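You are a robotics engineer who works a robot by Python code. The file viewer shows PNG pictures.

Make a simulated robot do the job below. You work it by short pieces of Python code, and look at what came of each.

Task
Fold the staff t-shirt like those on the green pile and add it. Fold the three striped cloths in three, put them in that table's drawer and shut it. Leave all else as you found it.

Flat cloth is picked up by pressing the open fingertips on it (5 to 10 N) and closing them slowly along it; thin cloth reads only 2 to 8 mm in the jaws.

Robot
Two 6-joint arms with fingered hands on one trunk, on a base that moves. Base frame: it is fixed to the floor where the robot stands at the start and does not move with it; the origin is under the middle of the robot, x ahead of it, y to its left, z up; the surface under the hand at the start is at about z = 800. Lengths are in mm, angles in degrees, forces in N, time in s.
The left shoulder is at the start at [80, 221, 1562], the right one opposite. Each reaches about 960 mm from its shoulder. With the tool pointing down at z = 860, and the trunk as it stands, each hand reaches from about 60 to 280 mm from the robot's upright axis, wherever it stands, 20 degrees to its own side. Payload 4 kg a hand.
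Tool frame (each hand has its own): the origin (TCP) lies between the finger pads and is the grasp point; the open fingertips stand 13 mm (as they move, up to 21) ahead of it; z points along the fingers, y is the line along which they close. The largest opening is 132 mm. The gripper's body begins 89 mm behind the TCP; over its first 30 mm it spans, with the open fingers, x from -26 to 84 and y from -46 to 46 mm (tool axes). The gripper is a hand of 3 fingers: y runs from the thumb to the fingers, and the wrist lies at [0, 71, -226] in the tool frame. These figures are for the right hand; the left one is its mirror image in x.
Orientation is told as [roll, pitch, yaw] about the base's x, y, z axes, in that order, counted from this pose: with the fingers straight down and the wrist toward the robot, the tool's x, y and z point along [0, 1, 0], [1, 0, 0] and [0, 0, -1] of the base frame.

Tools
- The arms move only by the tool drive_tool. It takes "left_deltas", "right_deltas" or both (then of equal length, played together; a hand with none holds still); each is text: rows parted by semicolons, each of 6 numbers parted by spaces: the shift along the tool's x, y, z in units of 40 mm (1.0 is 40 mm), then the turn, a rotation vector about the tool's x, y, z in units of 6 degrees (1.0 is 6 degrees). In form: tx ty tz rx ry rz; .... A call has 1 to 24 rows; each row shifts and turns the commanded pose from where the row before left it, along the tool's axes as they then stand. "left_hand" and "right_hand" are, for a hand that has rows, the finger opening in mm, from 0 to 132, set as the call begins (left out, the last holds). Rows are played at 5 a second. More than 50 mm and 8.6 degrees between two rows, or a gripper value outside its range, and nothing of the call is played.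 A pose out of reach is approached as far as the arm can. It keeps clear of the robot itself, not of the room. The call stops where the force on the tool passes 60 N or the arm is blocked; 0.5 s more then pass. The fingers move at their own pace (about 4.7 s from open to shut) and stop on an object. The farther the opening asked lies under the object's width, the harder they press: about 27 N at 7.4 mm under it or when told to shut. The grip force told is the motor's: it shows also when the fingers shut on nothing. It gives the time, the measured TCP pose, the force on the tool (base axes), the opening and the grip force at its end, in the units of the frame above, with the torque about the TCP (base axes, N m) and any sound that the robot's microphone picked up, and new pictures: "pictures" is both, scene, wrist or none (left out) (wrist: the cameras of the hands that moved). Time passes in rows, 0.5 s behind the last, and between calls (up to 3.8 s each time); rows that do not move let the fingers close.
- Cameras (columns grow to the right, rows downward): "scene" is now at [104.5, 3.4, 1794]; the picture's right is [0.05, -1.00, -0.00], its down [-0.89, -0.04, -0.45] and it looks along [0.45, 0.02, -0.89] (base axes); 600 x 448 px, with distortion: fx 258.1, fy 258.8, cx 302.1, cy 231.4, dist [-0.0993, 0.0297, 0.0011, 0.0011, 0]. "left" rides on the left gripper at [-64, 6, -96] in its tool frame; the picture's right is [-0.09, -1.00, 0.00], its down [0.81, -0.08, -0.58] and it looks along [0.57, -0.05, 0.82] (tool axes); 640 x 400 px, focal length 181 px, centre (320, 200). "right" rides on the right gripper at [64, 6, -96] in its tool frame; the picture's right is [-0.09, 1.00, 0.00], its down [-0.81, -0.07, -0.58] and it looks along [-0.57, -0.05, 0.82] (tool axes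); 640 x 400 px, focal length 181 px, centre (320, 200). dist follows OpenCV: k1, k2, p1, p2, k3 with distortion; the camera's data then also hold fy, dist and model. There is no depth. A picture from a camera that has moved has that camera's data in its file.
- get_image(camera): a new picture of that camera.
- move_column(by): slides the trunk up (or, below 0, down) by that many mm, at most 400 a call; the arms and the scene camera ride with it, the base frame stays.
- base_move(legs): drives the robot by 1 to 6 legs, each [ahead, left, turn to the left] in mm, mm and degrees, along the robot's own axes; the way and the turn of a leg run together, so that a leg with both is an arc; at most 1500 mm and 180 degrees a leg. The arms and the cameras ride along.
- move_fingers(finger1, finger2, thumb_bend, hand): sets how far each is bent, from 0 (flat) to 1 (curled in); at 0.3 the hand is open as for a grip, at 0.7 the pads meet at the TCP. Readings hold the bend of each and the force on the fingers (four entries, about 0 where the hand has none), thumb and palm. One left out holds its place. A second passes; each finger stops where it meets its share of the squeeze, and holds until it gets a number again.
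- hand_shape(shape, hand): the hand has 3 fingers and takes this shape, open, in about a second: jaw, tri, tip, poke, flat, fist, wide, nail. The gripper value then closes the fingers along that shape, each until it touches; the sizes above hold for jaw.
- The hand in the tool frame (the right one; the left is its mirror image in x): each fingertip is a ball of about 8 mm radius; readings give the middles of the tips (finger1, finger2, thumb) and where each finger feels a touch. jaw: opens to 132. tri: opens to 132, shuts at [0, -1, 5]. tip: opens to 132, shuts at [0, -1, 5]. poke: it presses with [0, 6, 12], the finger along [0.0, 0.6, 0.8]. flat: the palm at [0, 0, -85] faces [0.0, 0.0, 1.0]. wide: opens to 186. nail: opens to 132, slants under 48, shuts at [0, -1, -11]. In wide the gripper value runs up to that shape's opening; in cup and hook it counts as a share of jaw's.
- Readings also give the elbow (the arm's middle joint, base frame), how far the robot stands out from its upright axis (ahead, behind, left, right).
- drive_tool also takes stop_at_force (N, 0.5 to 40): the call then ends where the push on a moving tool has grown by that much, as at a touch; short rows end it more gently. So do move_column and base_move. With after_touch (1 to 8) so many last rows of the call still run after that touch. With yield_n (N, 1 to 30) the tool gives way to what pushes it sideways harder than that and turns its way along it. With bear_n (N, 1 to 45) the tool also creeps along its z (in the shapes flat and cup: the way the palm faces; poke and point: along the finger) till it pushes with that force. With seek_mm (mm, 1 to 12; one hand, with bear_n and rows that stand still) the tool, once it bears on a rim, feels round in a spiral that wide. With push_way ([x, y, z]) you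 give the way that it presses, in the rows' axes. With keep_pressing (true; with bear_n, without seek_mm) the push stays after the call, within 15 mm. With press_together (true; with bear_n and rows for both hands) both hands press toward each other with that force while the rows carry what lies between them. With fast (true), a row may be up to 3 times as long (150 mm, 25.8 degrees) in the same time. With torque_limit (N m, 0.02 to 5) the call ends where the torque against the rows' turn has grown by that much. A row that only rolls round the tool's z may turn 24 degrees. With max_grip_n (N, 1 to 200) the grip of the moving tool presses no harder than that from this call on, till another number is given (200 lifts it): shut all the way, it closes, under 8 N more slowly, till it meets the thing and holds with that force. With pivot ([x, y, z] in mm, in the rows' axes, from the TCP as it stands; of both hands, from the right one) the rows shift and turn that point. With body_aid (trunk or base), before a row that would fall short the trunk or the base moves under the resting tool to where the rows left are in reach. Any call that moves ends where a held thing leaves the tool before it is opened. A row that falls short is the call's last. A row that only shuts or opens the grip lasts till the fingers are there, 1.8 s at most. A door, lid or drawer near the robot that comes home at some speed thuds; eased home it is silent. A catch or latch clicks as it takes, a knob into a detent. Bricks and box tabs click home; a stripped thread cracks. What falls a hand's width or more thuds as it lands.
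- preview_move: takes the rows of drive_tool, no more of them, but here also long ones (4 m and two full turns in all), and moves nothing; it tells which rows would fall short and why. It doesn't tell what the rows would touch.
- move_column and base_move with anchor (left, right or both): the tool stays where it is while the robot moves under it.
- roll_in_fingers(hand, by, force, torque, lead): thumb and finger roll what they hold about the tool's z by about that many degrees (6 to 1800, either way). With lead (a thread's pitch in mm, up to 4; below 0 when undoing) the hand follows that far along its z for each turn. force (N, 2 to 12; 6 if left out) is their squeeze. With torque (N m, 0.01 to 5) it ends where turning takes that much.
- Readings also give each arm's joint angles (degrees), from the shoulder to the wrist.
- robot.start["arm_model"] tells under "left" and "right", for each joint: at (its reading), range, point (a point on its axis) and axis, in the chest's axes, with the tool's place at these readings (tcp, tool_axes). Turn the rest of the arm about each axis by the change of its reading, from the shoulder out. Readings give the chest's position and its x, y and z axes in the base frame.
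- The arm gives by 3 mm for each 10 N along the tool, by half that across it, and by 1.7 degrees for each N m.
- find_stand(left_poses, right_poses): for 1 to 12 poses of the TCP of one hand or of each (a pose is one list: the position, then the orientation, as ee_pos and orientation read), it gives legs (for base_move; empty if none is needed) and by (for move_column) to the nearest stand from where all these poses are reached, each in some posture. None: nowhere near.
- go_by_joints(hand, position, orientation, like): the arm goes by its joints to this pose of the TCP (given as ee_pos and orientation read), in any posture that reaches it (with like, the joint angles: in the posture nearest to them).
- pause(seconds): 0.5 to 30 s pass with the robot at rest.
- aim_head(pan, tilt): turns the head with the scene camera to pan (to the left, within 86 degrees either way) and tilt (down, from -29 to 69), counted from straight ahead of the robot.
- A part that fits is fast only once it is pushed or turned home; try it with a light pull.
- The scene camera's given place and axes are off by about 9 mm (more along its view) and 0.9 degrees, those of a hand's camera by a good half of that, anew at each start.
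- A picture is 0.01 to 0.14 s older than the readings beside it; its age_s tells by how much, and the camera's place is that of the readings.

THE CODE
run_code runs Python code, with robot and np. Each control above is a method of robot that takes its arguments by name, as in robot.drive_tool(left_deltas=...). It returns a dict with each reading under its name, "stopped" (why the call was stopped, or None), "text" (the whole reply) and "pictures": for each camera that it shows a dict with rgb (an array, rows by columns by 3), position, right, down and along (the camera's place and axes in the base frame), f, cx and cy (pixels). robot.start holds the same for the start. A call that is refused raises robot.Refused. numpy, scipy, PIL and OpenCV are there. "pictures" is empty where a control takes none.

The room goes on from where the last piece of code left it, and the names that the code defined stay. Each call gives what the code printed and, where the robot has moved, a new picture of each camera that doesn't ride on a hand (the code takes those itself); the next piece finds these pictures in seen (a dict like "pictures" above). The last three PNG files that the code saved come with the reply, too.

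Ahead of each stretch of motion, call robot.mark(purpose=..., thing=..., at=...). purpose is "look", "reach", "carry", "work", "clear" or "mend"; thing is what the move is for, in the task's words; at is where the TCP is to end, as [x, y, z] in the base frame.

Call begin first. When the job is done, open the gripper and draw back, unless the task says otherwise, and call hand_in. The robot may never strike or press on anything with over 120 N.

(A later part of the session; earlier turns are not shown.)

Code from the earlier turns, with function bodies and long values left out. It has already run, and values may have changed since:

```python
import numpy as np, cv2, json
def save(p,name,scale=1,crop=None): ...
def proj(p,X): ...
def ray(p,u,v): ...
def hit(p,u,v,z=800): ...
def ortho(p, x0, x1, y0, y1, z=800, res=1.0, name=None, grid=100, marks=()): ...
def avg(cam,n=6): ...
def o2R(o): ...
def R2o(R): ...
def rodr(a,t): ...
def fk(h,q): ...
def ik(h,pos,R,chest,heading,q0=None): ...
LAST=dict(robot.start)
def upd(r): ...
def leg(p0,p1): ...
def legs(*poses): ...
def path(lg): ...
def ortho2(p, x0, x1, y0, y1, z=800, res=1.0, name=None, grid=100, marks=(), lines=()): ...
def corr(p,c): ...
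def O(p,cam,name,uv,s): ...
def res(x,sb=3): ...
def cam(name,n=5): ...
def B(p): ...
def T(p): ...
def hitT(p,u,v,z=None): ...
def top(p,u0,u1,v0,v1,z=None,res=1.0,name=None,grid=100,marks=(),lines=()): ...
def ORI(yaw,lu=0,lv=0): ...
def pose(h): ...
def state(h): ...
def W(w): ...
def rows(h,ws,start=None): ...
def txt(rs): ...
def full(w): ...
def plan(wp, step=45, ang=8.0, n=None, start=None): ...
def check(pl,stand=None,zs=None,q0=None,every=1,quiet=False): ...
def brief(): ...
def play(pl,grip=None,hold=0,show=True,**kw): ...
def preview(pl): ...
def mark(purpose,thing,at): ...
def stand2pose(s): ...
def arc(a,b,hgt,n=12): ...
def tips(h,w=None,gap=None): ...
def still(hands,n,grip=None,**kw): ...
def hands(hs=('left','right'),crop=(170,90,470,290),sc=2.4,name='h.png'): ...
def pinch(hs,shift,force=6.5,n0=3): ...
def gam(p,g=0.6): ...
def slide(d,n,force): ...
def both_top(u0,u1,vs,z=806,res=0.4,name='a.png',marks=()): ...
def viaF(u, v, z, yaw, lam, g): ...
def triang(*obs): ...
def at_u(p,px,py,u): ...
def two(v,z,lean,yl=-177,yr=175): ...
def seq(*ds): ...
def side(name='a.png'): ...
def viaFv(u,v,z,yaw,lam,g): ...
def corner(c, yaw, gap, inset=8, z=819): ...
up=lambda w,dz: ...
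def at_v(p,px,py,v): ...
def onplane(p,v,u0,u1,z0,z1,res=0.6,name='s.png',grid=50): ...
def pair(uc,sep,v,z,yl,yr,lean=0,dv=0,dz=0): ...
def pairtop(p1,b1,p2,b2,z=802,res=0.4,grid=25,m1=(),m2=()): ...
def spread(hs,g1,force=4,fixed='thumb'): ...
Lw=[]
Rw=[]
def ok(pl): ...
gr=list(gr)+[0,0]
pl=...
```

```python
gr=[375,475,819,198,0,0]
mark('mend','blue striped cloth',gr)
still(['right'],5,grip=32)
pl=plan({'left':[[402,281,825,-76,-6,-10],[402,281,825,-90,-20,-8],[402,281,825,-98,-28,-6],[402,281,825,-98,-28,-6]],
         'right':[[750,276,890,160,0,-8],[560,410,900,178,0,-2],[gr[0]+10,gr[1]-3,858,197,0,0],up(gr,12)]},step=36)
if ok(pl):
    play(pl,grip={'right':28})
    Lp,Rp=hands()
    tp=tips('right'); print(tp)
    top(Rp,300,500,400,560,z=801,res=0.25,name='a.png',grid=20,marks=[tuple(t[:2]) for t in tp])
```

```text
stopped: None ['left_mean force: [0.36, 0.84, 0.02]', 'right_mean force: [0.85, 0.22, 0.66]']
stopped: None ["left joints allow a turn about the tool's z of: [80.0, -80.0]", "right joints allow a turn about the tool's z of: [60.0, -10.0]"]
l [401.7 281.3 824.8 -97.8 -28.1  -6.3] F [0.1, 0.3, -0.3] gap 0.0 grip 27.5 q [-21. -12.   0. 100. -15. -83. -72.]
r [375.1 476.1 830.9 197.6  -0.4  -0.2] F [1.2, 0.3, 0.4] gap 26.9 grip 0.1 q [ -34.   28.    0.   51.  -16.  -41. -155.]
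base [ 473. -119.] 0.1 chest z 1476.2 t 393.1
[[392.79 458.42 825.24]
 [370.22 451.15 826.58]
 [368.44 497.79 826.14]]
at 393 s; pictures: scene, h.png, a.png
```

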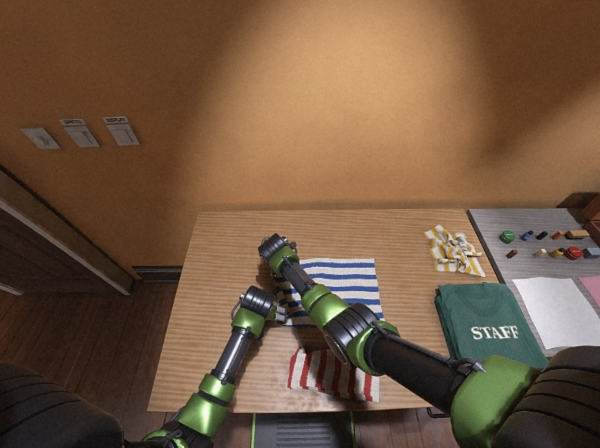

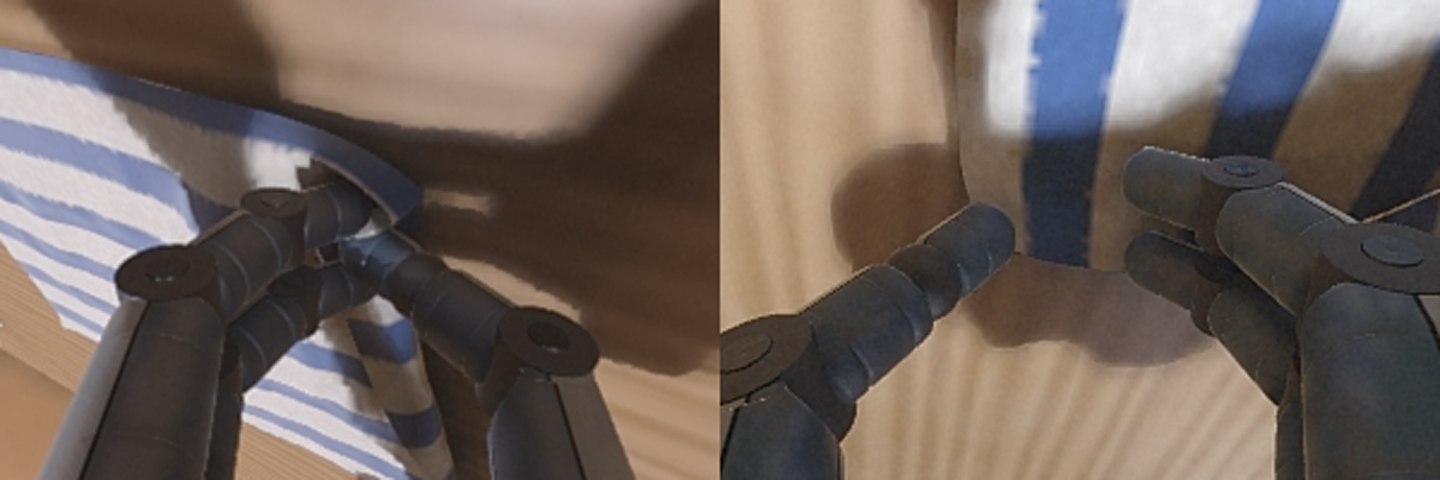

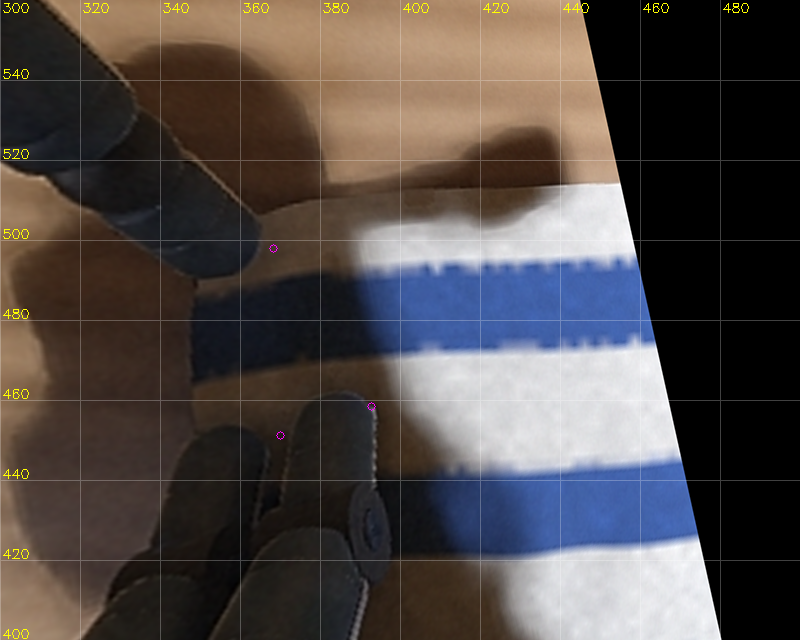

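```python
gr=[371,473,819,198,0,0]
play(plan({'right':[gr]}),show=False)
mark('work','blue striped cloth',[371,473,815])
pinch(['right'],{'right':0},force=7,n0=5)
Lp,Rp=hands()
```

```text
stopped: None ["right joints allow a turn about the tool's z of: [50.0, -10.0]"]
stopped: None ['left_mean force: [0.18, 0.22, -0.59]', 'right_mean force: [1.03, -0.59, 4.5]']
None
l [401.8 281.8 824.9 -97.8 -28.1  -6.4] F [-0.5, 2.2, -0.8] gap 0.0 grip 27.5 q [-21. -12.   0. 100. -15. -83. -72.]
r [369.7 473.8 815.7 198.2   0.2  -0.3] F [1.6, -1.1, 6.1] gap 0.0 grip 27.6 q [ -34.   29.    0.   46.  -17.  -37. -154.]
base [ 473. -119.] 0.1 chest z 1476.2 t 399.0
[[11.8, 0.8, 5.7], [-12.5, 6.7, 5.1], [-0.4, -0.9, 2.0]]
at 399 s; pictures: scene, h.png
```

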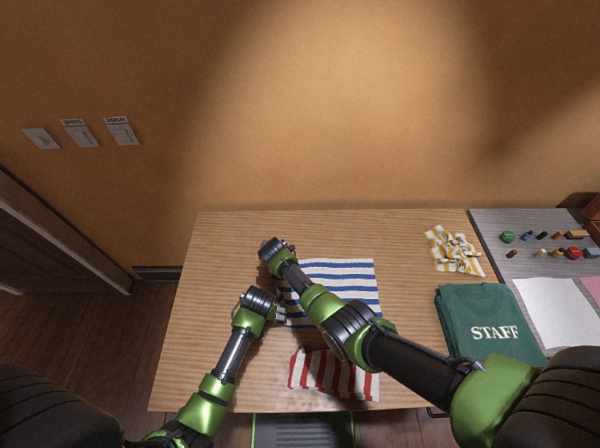

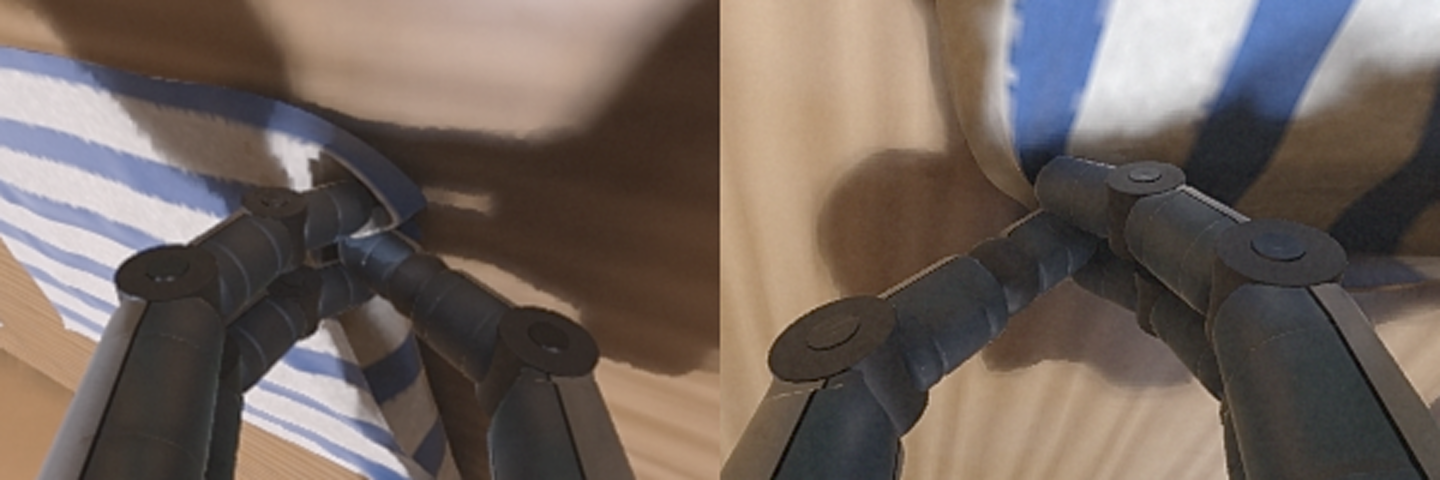

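```python
Lw=[];Rw=[]
for (uc,vc,z,psi,sep,yl,lul,lvl,yr,lvr) in [(390,384,858,6,183,-100,-27,-6,194,0),(415,425,950,-18,182,-110,-20,-8,178,-2),(445,480,1060,-52,182,-122,-10,-10,156,-5),(466,530,1160,-80,182,-134,-3,-10,142,-8),(470,555,1240,-90,182,-140,-2,-10,138,-10)]:
    d=np.array([-np.sin(np.radians(psi)),np.cos(np.radians(psi))])*sep/2
    Lw.append([uc-d[0],vc-d[1],z,yl,lul,lvl]); Rw.append([uc+d[0],vc+d[1],z,yr,0,lvr])
pl=plan({'left':Lw,'right':Rw},step=30,ang=7)
check(pl,every=3); print(ok(pl)); print(np.linalg.norm(pl['left'][:,:3]-pl['right'][:,:3],axis=1).round())
```

```text
l [400. 289. 847. -99. -27.  -6.] [-20. -10.   0. 103. -15. -86. -75.] e0 elbow [ 240.  -69. 1101.]
l [ 392.  319.  916. -106.  -23.   -7.] [-21.  -7.   0. 111. -21. -93. -84.] e0 elbow [ 248.  -48. 1100.]
l [ 382.  362.  985. -114.  -17.   -9.] [-21.  -0.   0. 115. -28. -99. -96.] e0 elbow [ 264.   -6. 1102.]
l [ 373.  418. 1052. -121.  -11.  -10.] [ -20.   10.    0.  114.  -34. -101. -109.] e0 elbow [ 287.   57. 1115.]
l [ 375.  478. 1116. -129.   -5.  -10.] [ -20.   22.    0.  108.  -37. -101. -122.] e0 elbow [ 311.  125. 1144.]
l [ 377.  530. 1187. -136.   -2.  -10.] [ -19.   34.    0.  101.  -36. -101. -132.] e0 elbow [ 329.  187. 1187.]
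l [ 379.  555. 1240. -140.   -2.  -10.] [ -18.   41.    0.   97.  -35. -102. -138.] e0 elbow [ 337.  222. 1221.]
left worst 0.0 maxdq 4 elbow zmin 1100
r [376. 474. 844. 196.   0.  -0.] [ -34.   27.    0.   54.  -17.  -44. -154.] e0 elbow [ 579.  130. 1160.]
r [418. 497. 917. 184.   0.  -1.] [ -30.   25.    0.   70.  -20.  -58. -149.] e0 elbow [ 596.  125. 1152.]
r [468. 521. 985. 171.   0.  -3.] [ -26.   25.    0.   80.  -24.  -70. -143.] e0 elbow [ 607.  135. 1154.]
r [ 513.  535. 1052.  157.    0.   -5.] [ -23.   28.    0.   87.  -29.  -81. -138.] e0 elbow [ 612.  151. 1162.]
r [ 544.  542. 1116.  147.    0.   -7.] [ -21.   31.    0.   93.  -33.  -90. -135.] e0 elbow [ 613.  171. 1175.]
r [ 558.  549. 1187.  140.    0.   -9.] [ -20.   37.    0.   96.  -37.  -98. -135.] e0 elbow [ 607.  199. 1199.]
r [ 561.  555. 1240.  138.    0.  -10.] [ -19.   42.    0.   96.  -38. -103. -137.] e0 elbow [ 600.  222. 1224.]
right worst 0.0 maxdq 8 elbow zmin 1152
True
[187. 179. 177. 179. 182. 181. 181. 181. 182. 182. 181. 181. 181. 182. 182. 182. 182. 182.]
at 399 s; pictures: scene
```

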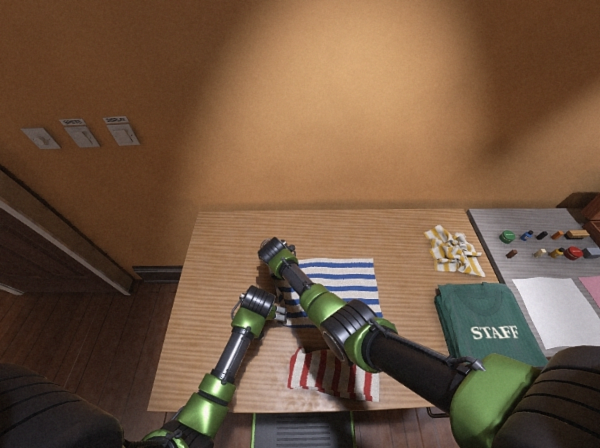

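```python
mark('carry','blue striped cloth',pl['right'][-1])
play({h:pl[h][:2] for h in pl})
Lp,Rp=hands(); print(LAST['right_fingertips'],LAST['left_fingertips'])
```

```text
stopped: None ["left joints allow a turn about the tool's z of: [80.0, -50.0]", "right joints allow a turn about the tool's z of: [80.0, -10.0]"]
l [ 397.9  297.8  870.  -101.3  -26.4   -5.8] F [0.1, 0.2, -0.6] gap 0.0 grip 26.6 q [-20. -10.   0. 106. -17. -89. -78.]
r [388.1 476.4 868.3 192.1   0.    0.3] F [0.8, 0.1, 0.0] gap 0.0 grip 3.1 q [ -33.   25.    0.   62.  -17.  -50. -152.]
base [ 473. -119.] 0.1 chest z 1476.2 t 400.9
[[11.7, 1.8, 3.8], [-12.3, 4.3, 5.3], [-0.3, -1.1, 0.9]] [[-11.9, 5.1, 5.2], [12.1, 1.2, 3.3], [0.1, -1.9, 3.6]]
at 401 s; pictures: scene, h.png
```

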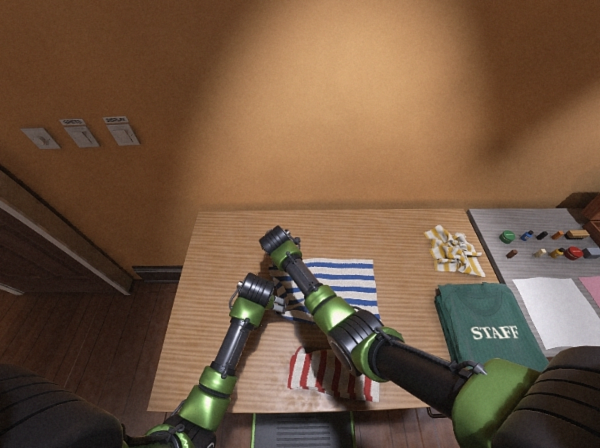

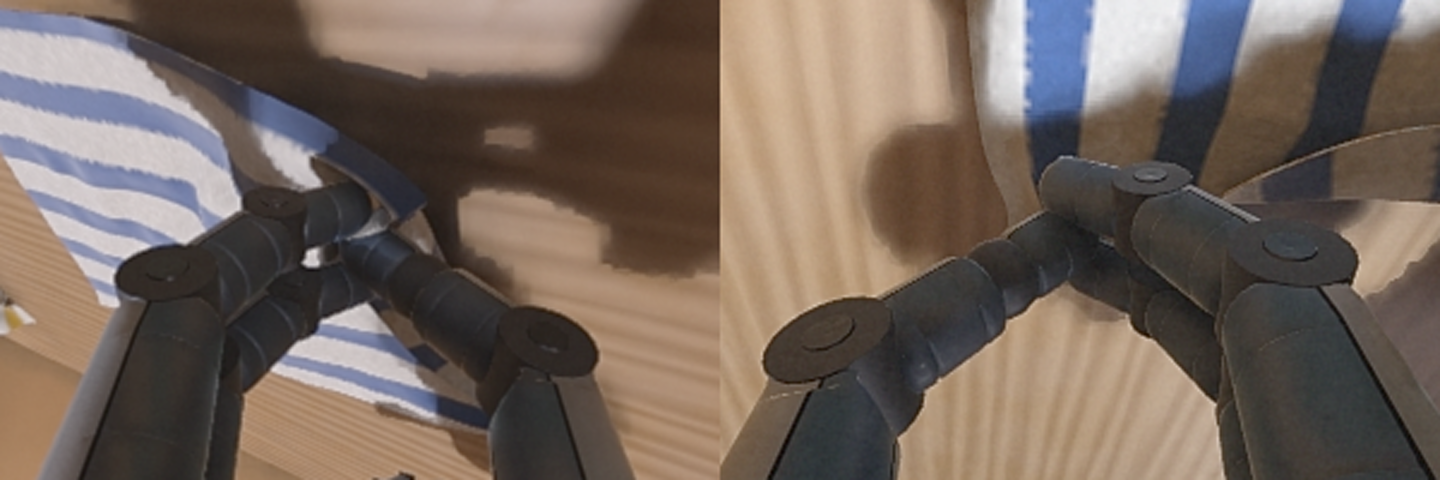

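```python
tp=tips('right')
top(Rp,300,520,340,560,z=801,res=0.25,name='a.png',grid=20,marks=[tuple(t[:2]) for t in tp])
top(Lp,300,520,340,560,z=801,res=0.25,name='b.png',grid=20,marks=[tuple(t[:2]) for t in tp])
p=cam('scene',4); top(p,250,600,200,600,z=801,res=0.5,name='s.png',grid=50)
```

```text
at 401 s; pictures: a.png, b.png, s.png
```

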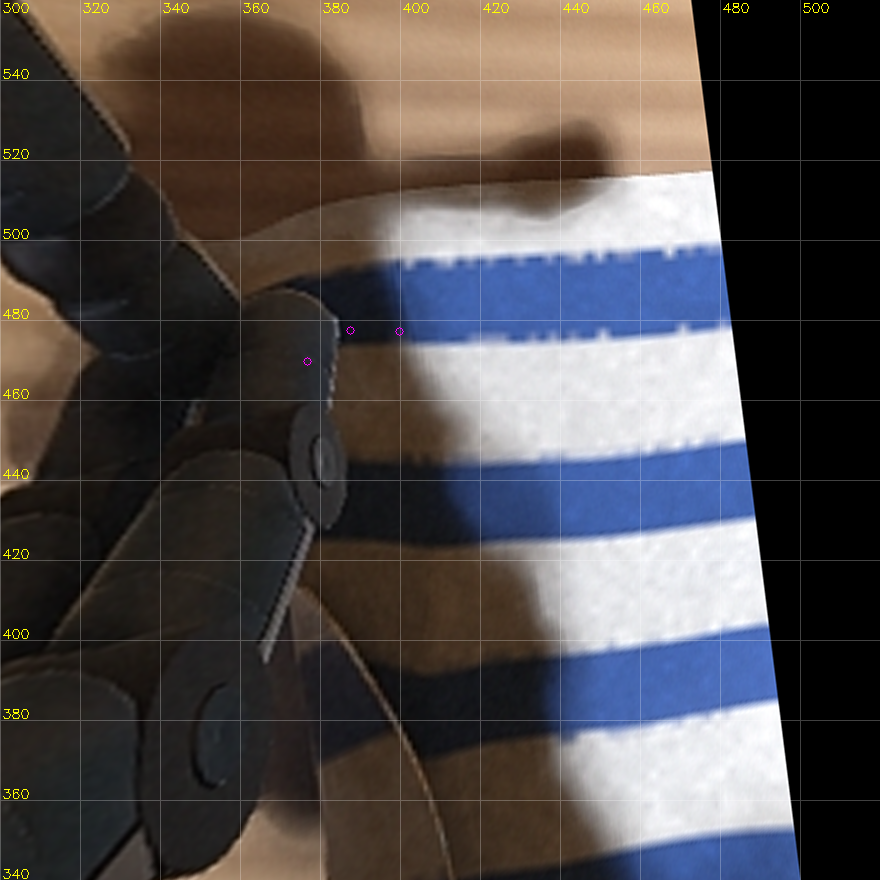

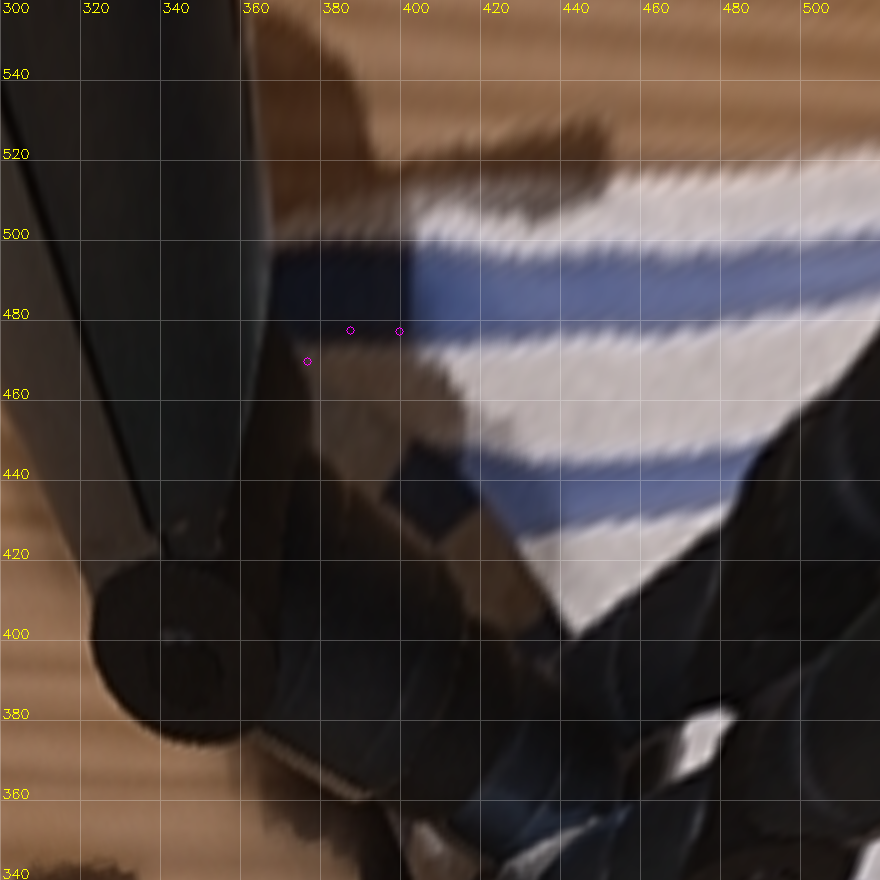

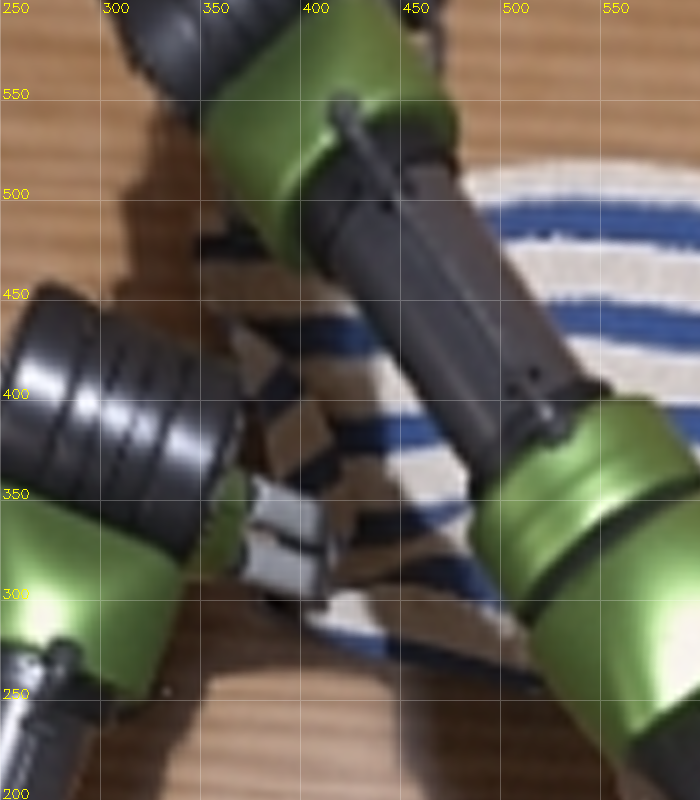

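```python
gr=[369,471,822,204,0,0]
pl=plan({'left':[[390,305,850,-98,-29,-7],[380,311,832,-94,-31,-8]],'right':[[376,473,852,200,0,0],gr]},step=10)
check(pl,quiet=True)
if ok(pl):
    mark('mend','blue striped cloth',gr)
    play(pl,grip={'right':30},hold=1)
    Lp,Rp=hands()
    tp=tips('right'); print(tp)
    top(Rp,300,520,340,560,z=801,res=0.25,name='a.png',grid=20,marks=[tuple(t[:2]) for t in tp])
```

```text
left worst 0.0 maxdq 2 elbow zmin 1100
right worst 0.0 maxdq 4 elbow zmin 1155
stopped: None ["left joints allow a turn about the tool's z of: [80.0, -70.0]", "right joints allow a turn about the tool's z of: [60.0, 0.0]"]
l [380.3 310.8 831.8 -94.2 -30.8  -7.9] F [0.3, -0.3, -0.4] gap 0.0 grip 27.0 q [-14.  -9.   0.  99. -12. -82. -76.]
r [369.1 470.2 821.8 204.1  -0.2  -0.1] F [0.2, 0.0, 0.6] gap 31.2 grip 0.1 q [ -34.   27.    0.   50.  -10.  -38. -165.]
base [ 473. -119.] 0.1 chest z 1476.2 t 402.8
[[388.95 453.33 816.34]
 [368.24 444.29 816.76]
 [359.36 491.8  818.1 ]]
at 403 s; pictures: scene, h.png, a.png
```

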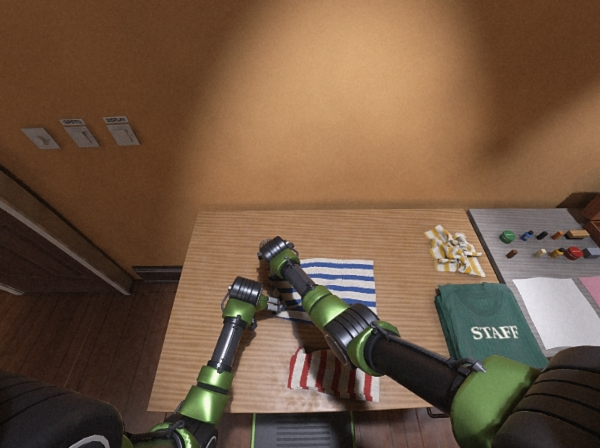

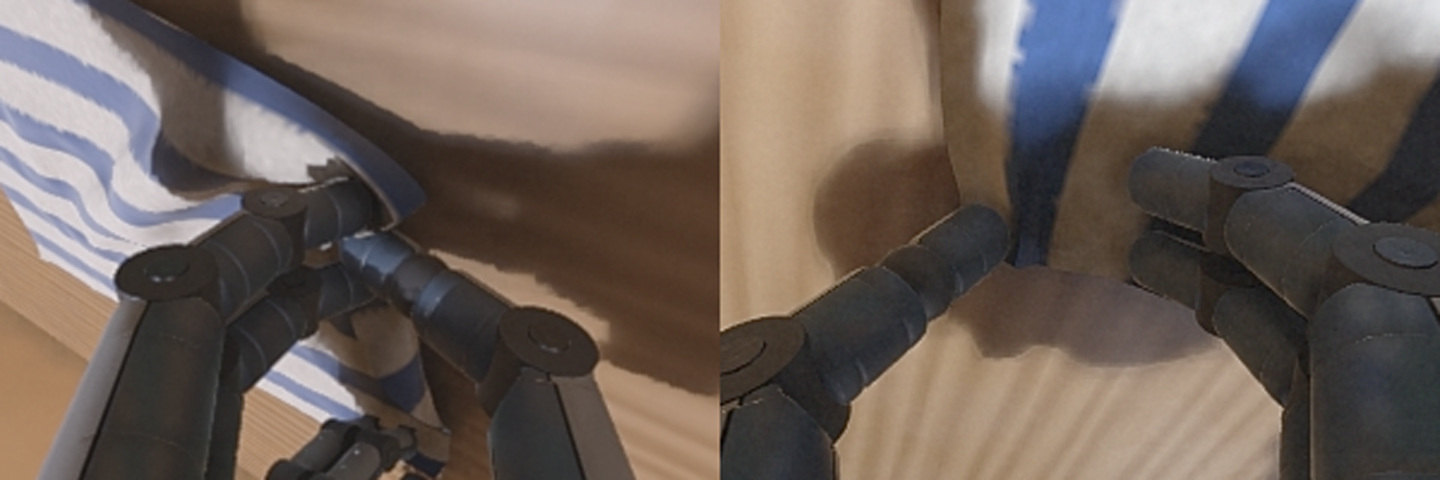

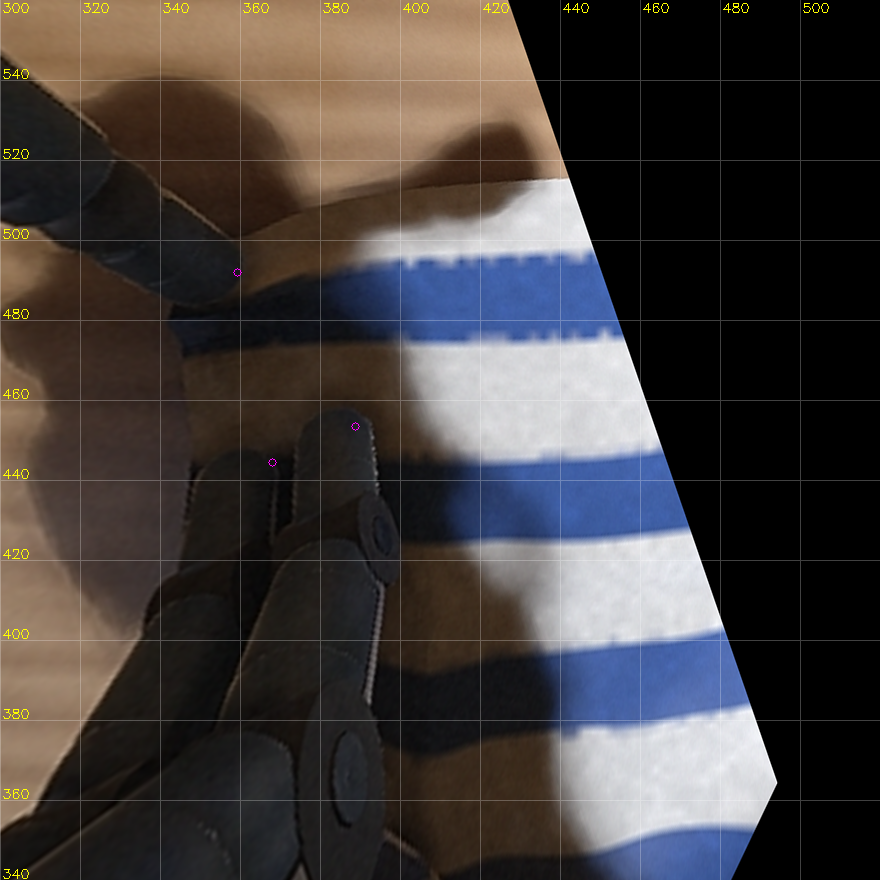

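```python
play(plan({'right':[[369,468.5,818,204,0,0]]}),show=False)
pinch(['right'],{'right':3},force=7.5,n0=5)
Lp,Rp=hands()
```

```text
stopped: None ["right joints allow a turn about the tool's z of: [50.0, 0.0]"]
stopped: None ['left_mean force: [0.13, -0.07, -0.46]', 'right_mean force: [1.34, -0.44, 5.89]']
None
l [380.3 310.4 832.  -94.2 -30.8  -7.9] F [-0.2, 0.1, -0.7] gap 0.0 grip 27.0 q [-14.  -9.   0.  99. -12. -82. -76.]
r [368.9 468.4 814.7 204.1  -0.   -0.4] F [0.6, 1.8, 8.4] gap 0.0 grip 26.8 q [ -34.   28.    0.   48.  -11.  -36. -164.]
base [ 473. -119.] 0.1 chest z 1476.3 t 408.2
[[12.6, 2.8, 5.4], [-11.3, 3.2, 4.8], [0.2, -7.2, 2.9]]
at 408 s; pictures: scene, h.png
```

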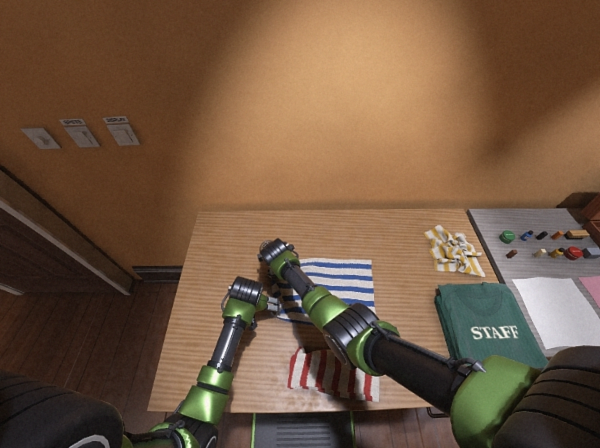

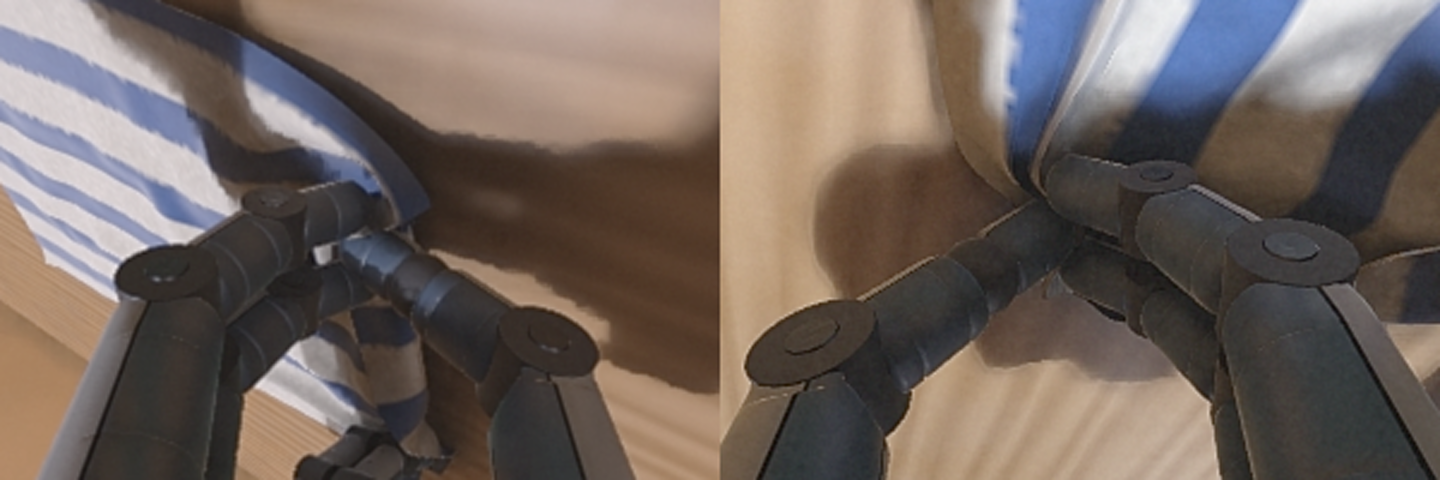

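```python
Lw=[];Rw=[]
for (uc,vc,z,psi,sep,yl,lul,lvl,yr,lvr) in [(384,394,862,2,162,-98,-31,-8,199,0),(412,430,950,-20,165,-110,-24,-9,182,-2),(445,482,1060,-52,166,-124,-15,-10,160,-5),(466,530,1160,-80,166,-136,-8,-10,146,-8),(470,555,1240,-90,166,-142,-5,-10,142,-10)]:
    d=np.array([-np.sin(np.radians(psi)),np.cos(np.radians(psi))])*sep/2
    Lw.append([uc-d[0],vc-d[1],z,yl,lul,lvl]); Rw.append([uc+d[0],vc+d[1],z,yr,max(0,-psi/18),lvr])
pl=plan({'left':Lw,'right':Rw},step=30,ang=7)
check(pl,quiet=True); print(np.linalg.norm(pl['left'][:,:3]-pl['right'][:,:3],axis=1).round())
if ok(pl):
    mark('carry','blue striped cloth',pl['right'][-1])
    play({h:pl[h][:2] for h in pl})
    if LAST['right_grip force' if 'right_grip force' in LAST else [k for k in LAST if k.startswith('right') and 'grip' in k][0]]>15:
        play({h:pl[h][2:] for h in pl})
    Lp,Rp=hands(crop=(0,0,640,400),sc=1.2); print(LAST['right_fingertips'],LAST['left_fingertips'])
    p=cam('scene',2); save(gam(p,0.8),'s.png',4,crop=(200,80,420,300))
```

```text
left worst 0.0 maxdq 4 elbow zmin 1100
right worst 0.0 maxdq 6 elbow zmin 1149
[161. 163. 164. 164. 165. 165. 165. 165. 166. 166. 166. 165. 165. 166. 166. 166. 166. 166.]
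stopped: None ["left joints allow a turn about the tool's z of: [70.0, -50.0]", "right joints allow a turn about the tool's z of: [80.0, 0.0]"]
l [386.6 314.6 867.7 -98.4 -30.9  -8.2] F [-0.5, 0.2, -0.9] gap 0.0 grip 26.9 q [-15. -10.   0. 105. -12. -85. -80.]
r [385.7 474.8 865.2 198.    0.2   0.4] F [0.1, 0.1, -0.1] gap 0.0 grip 27.5 q [ -33.   24.    0.   62.  -12.  -48. -160.]
base [ 473. -119.] 0.1 chest z 1476.2 t 409.2
stopped: None ["left joints allow a turn about the tool's z of: [40.0, -30.0]", "right joints allow a turn about the tool's z of: [30.0, -40.0]"]
l [ 387.7  554.8 1240.6 -142.1   -5.   -10.1] F [0.5, 0.8, -0.4] gap 0.0 grip 27.5 q [ -18.   41.    0.  100.  -32. -103. -138.]
r [ 554.1  554.2 1240.7  141.8    4.9  -10. ] F [0.8, 0.0, -0.4] gap 0.0 grip 27.0 q [ -18.   41.    0.  100.  -32. -103. -138.]
base [ 473. -119.] 0.1 chest z 1476.2 t 413.2
[[11.8, 3.4, 4.7], [-11.3, 3.2, 4.8], [-0.5, -6.0, 3.1]] [[-11.9, 5.1, 5.2], [12.1, 1.2, 3.3], [0.4, -1.1, 2.2]]
at 415 s; pictures: scene, h.png, s.png
```

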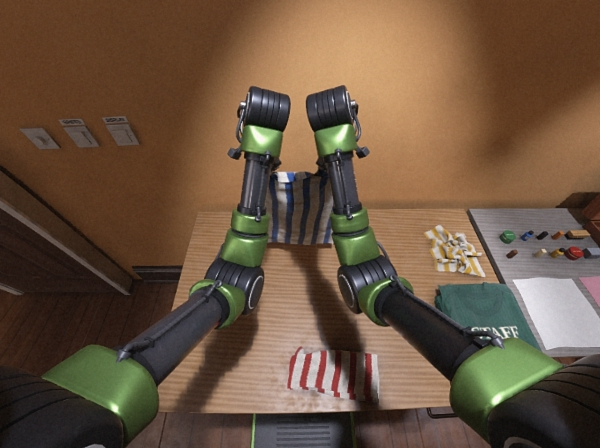

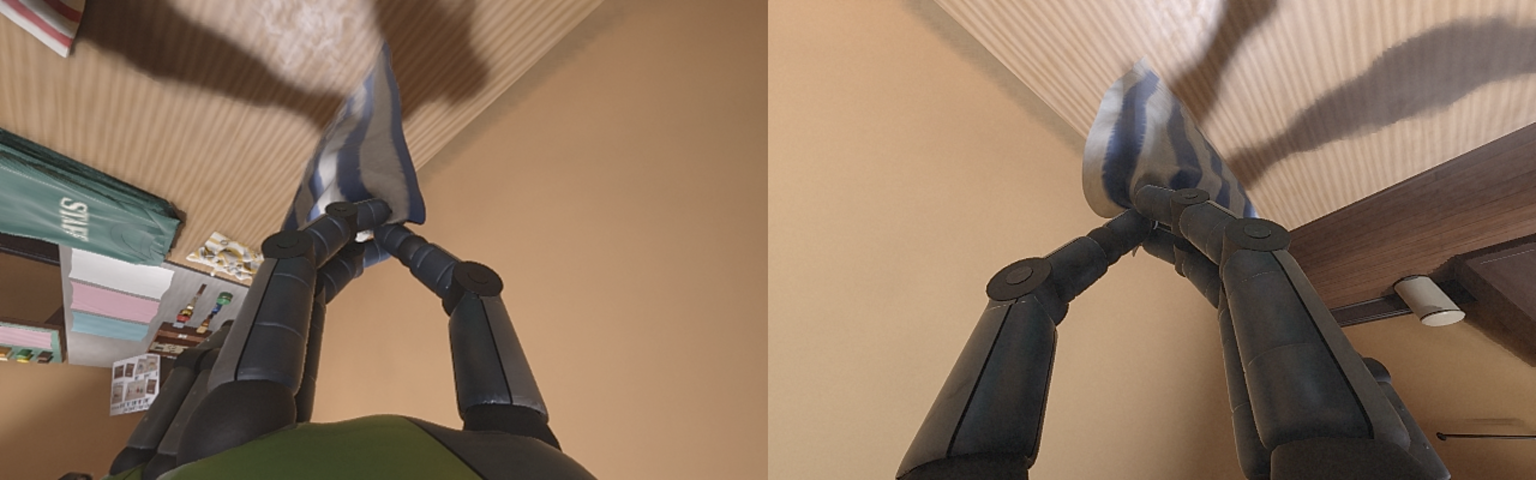

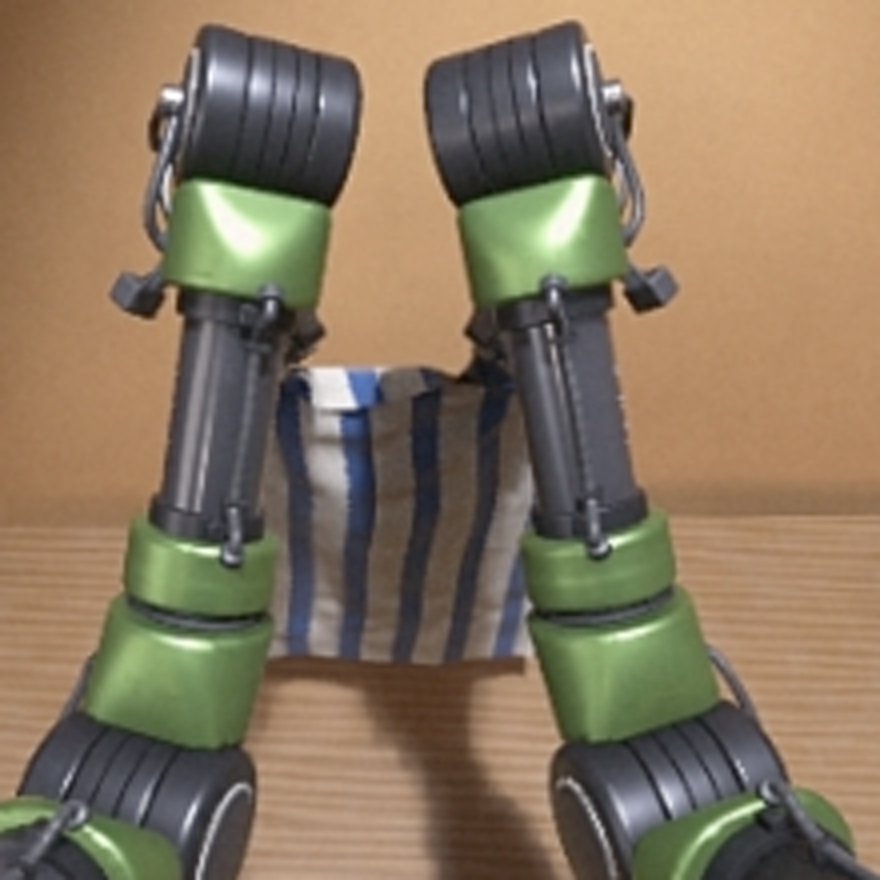

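```python
p=cam('scene',5)
onplane(p,556,280,660,780,1280)
for x in (280,400,520): print(at_v(p,200+x/4,80+660/4,556).round())
print(at_v(p,200+400/4,80+368/4,556).round())
def pr(uc,sep,v,z,yl,yr,lu,lv,dv=0):
    return {'left':[uc-sep/2,v-dv/2,z,yl,-lu,lv],'right':[uc+sep/2,v+dv/2,z,yr,lu,lv]}
pl=plan(seq(pr(470,166,530,1196,-142,140,5,-9),pr(470,166,400,1066,-140,136,6,-5),pr(470,166,275,941,-138,132,8,0),pr(470,166,243,912,-136,130,9,2)),step=26)
check(pl,every=4); print(ok(pl))
pl2=plan(seq(pr(470,166,270,888,-134,128,9,4),pr(470,166,352,824,-130,124,11,6)),step=20,start={h:pl[h][-1] for h in pl})
q=check(pl,quiet=True); check(pl2,q0=q,every=3)
```

```text
[355. 556. 845.]
[474. 556. 841.]
[594. 556. 838.]
[ 477.  556. 1220.]
l [ 387.  543. 1218. -142.   -5.  -10.] [ -18.   38.    0.  101.  -31. -101. -137.] e0 elbow [ 332.  208. 1203.]
l [ 387.  480. 1140. -141.   -5.   -7.] [ -20.   24.    0.  109.  -32. -100. -133.] e0 elbow [ 316.  139. 1151.]
l [ 387.  406. 1071. -140.   -6.   -5.] [ -23.   11.    0.  117.  -32.  -99. -128.] e0 elbow [ 294.   61. 1116.]
l [ 387.  334.  999. -139.   -7.   -3.] [ -27.   -2.    0.  120.  -32.  -95. -119.] e0 elbow [ 263.  -16. 1101.]
l [ 387.  262.  929. -137.   -8.    1.] [ -31.  -13.    0.  119.  -31.  -90. -109.] e0 elbow [ 227.  -78. 1103.]
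l [ 387.  243.  912. -136.   -9.    2.] [ -32.  -15.    0.  118.  -30.  -90. -106.] e0 elbow [ 219.  -90. 1105.]
left worst 0.0 maxdq 3 elbow zmin 1100
r [ 553.  543. 1218.  141.    5.  -10.] [ -19.   38.    0.  100.  -32. -102. -136.] e0 elbow [ 610.  209. 1204.]
r [ 553.  480. 1140.  138.    5.   -7.] [ -21.   25.    0.  108.  -34. -102. -131.] e0 elbow [ 625.  142. 1153.]
r [ 553.  406. 1071.  136.    6.   -5.] [ -24.   12.    0.  116.  -34. -101. -124.] e0 elbow [ 648.   65. 1117.]
r [553. 334. 999. 134.   7.  -3.] [ -28.   -1.    0.  119.  -34.  -98. -115.] e0 elbow [ 678.   -9. 1101.]
r [553. 262. 929. 131.   8.   1.] [ -32.  -12.    0.  118.  -32.  -95. -103.] e0 elbow [ 713.  -69. 1102.]
r [553. 243. 912. 130.   9.   2.] [ -33.  -14.    0.  117.  -31.  -94. -100.] e0 elbow [ 722.  -81. 1103.]
right worst 0.0 maxdq 3 elbow zmin 1100
True
left worst 0.0 maxdq 3 elbow zmin 1100
right worst 0.0 maxdq 3 elbow zmin 1100
l [ 387.  256.  900. -135.   -9.    3.] [ -30.  -13.    0.  114.  -29.  -89. -106.] e0 elbow [ 228.  -78. 1102.]
l [ 387.  296.  866. -132.   -9.    5.] [ -26.   -6.    0.  103.  -28.  -86. -106.] e0 elbow [ 250.  -40. 1100.]
l [ 387.  338.  834. -131.  -10.    6.] [ -23.    0.    0.   90.  -26.  -81. -105.] e0 elbow [ 267.   -1. 1102.]
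l [ 387.  352.  824. -130.  -11.    6.] [ -22.    3.    0.   86.  -26.  -79. -105.] e0 elbow [ 272.   13. 1104.]
left worst 0.0 maxdq 4 elbow zmin 1100
r [553. 256. 900. 129.   9.   3.] [ -31.  -11.    0.  113.  -30.  -94. -101.] e0 elbow [ 712.  -69. 1101.]
r [553. 296. 866. 126.   9.   5.] [ -27.   -5.    0.  101.  -29.  -90. -100.] e0 elbow [ 691.  -32. 1100.]
r [553. 338. 834. 125.  10.   6.] [-23.   2.   0.  89. -27. -85. -99.] e0 elbow [ 674.    8. 1103.]
r [553. 352. 824. 124.  11.   6.] [-22.   4.   0.  85. -27. -83. -99.] e0 elbow [ 669.   21. 1105.]
right worst 0.0 maxdq 4 elbow zmin 1100
at 416 s; pictures: scene, s.png
```

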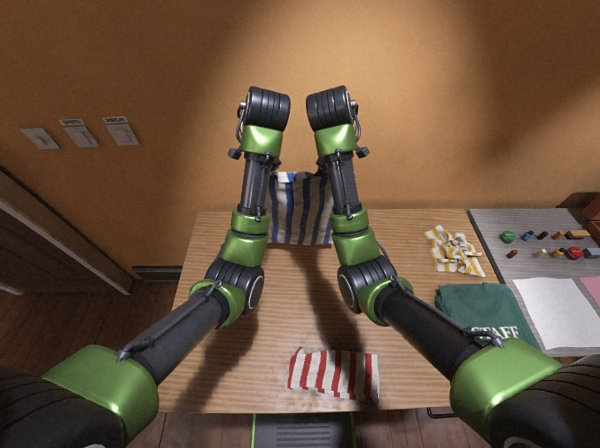

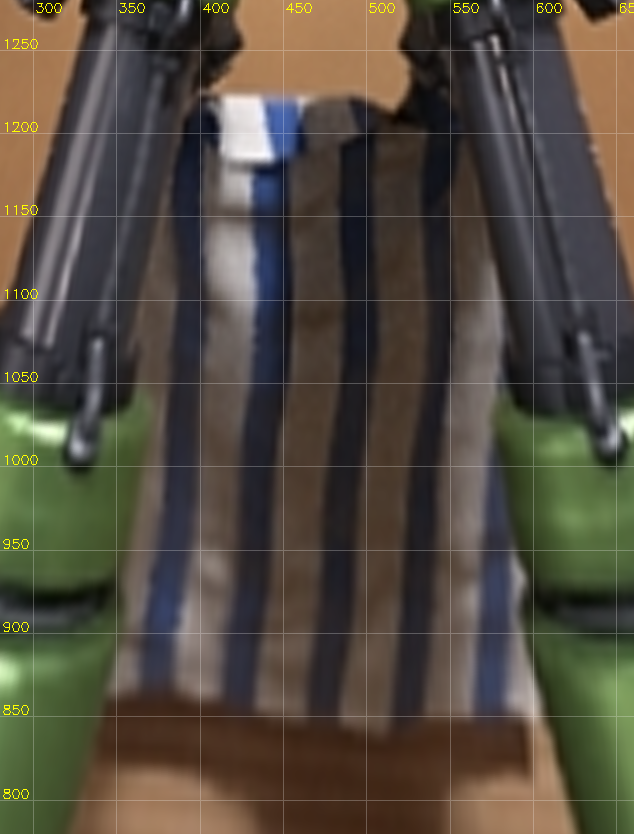

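```python
def pr(uc,sep,v,z,yl,yr,lu,lv,dv=0,dz=0):
    return {'left':[uc-sep/2,v-dv/2,z-dz/2,yl,-lu,lv],'right':[uc+sep/2,v+dv/2,z+dz/2,yr,lu,lv]}
pl=plan(seq(pr(465,166,532,1194,-142,140,5,-9,0,7),pr(465,166,402,1064,-140,136,6,-5,0,7),pr(465,166,277,939,-138,132,8,0,0,7),pr(465,166,243,910,-136,130,9,2,0,7)),step=24)
if ok(pl):
    mark('work','blue striped cloth',pl['right'][-1])
    play(pl)
    Lp,Rp=hands(crop=(0,0,640,400),sc=1.2)
    p=cam('scene',4); top(p,250,700,150,600,z=801,res=0.5,name='a.png',grid=50)
```

```text
stopped: None ["left joints allow a turn about the tool's z of: [50.0, -40.0]", "right joints allow a turn about the tool's z of: [30.0, -60.0]"]
l [ 383.1  242.2  907.  -136.1   -9.1    2.1] F [-0.2, -0.3, -0.6] gap 0.0 grip 27.3 q [ -31.  -16.    0.  118.  -30.  -89. -106.]
r [547.8 242.8 912.6 130.2   9.2   2. ] F [0.5, 0.3, 0.3] gap 0.0 grip 26.4 q [ -34.  -13.    0.  117.  -31.  -95. -100.]
base [ 473. -119.] 0.1 chest z 1476.2 t 420.6
at 423 s; pictures: scene, h.png, a.png
```

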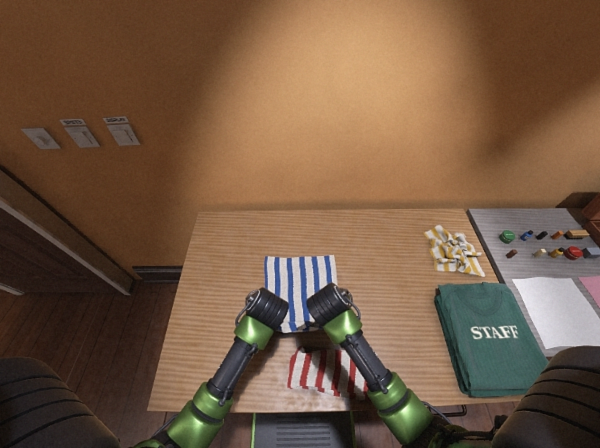

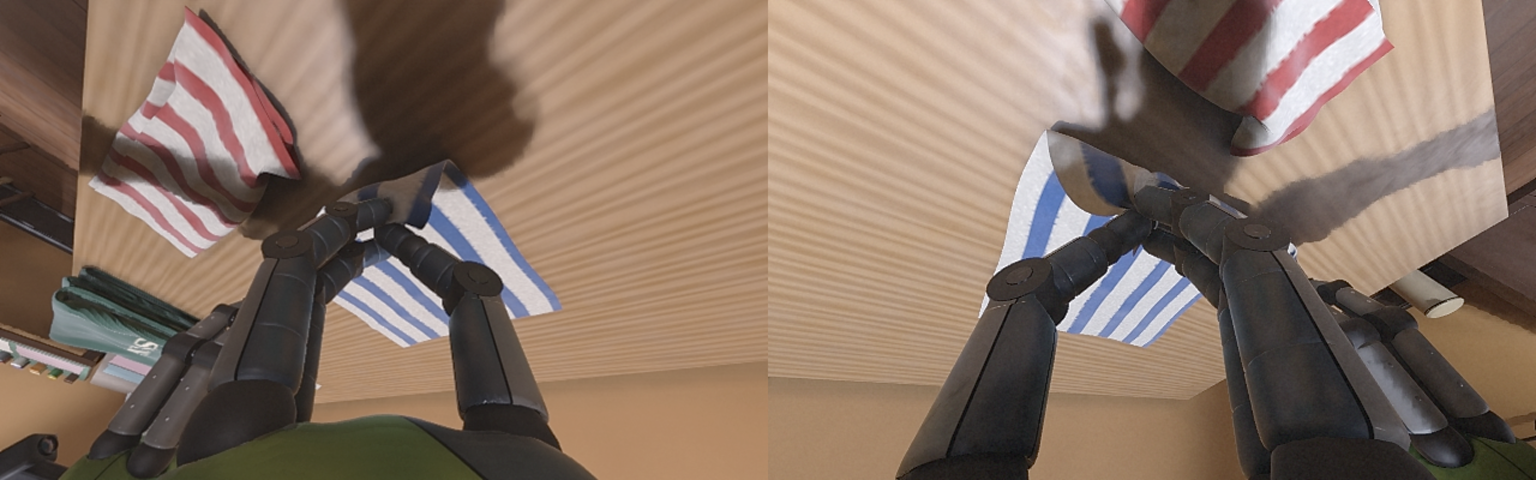

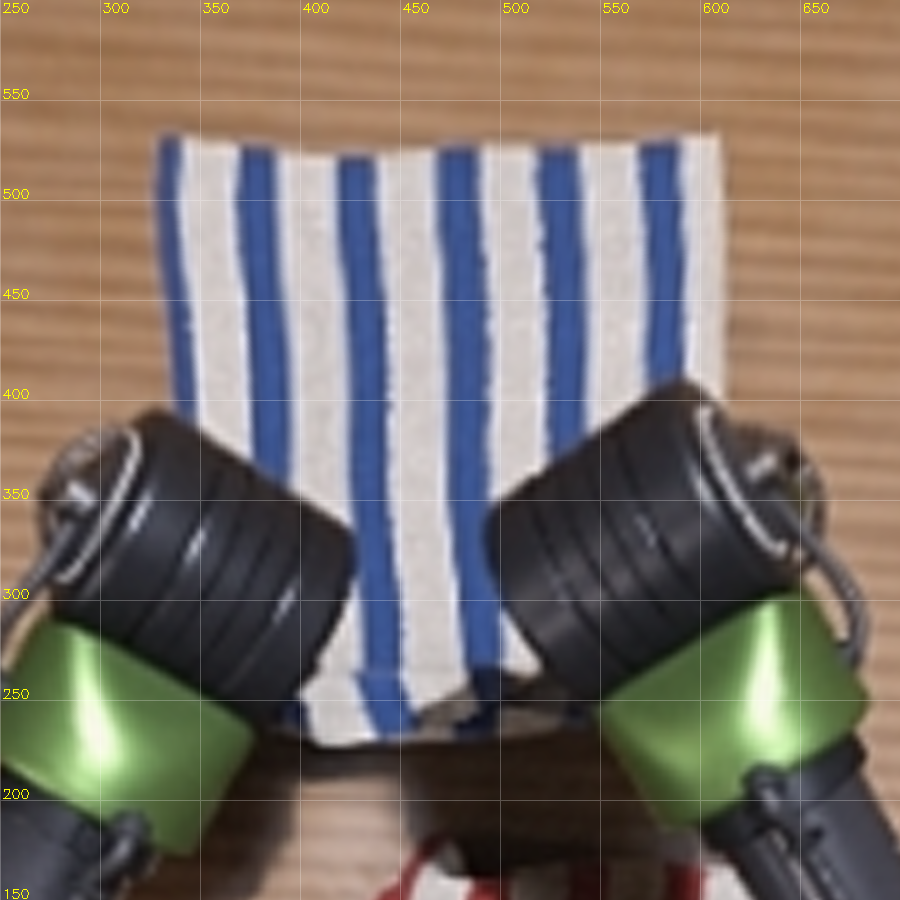

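```python
pl=plan(seq(pr(467,166,270,888,-134,128,9,4,2,5),pr(470,166,352,824,-130,124,11,6,6,0)),step=18)
if ok(pl):
    mark('work','blue striped cloth',pl['right'][-1])
    play(pl)
    Lp,Rp=hands(crop=(0,0,640,400),sc=1.2)
    pairtop(Lp,(300,480,200,440),Rp,(460,640,200,440),z=805,res=0.3)
    p=cam('scene',4); top(p,250,700,150,600,z=801,res=0.5,name='s.png',grid=50)
```

```text
stopped: None ["left joints allow a turn about the tool's z of: [50.0, -70.0]", "right joints allow a turn about the tool's z of: [60.0, -60.0]"]
l [ 386.5  349.7  824.1 -130.   -11.1    6.1] F [-0.2, 0.0, -0.7] gap 0.0 grip 26.8 q [ -22.    2.    0.   87.  -26.  -79. -105.]
r [552.8 355.8 823.7 123.7  11.1   5.9] F [0.6, -0.4, 0.8] gap 0.0 grip 27.3 q [-22.   4.   0.  84. -27. -83. -99.]
base [ 473. -119.] 0.1 chest z 1476.2 t 429.6
at 430 s; pictures: scene, h.png, a.png, s.png
```

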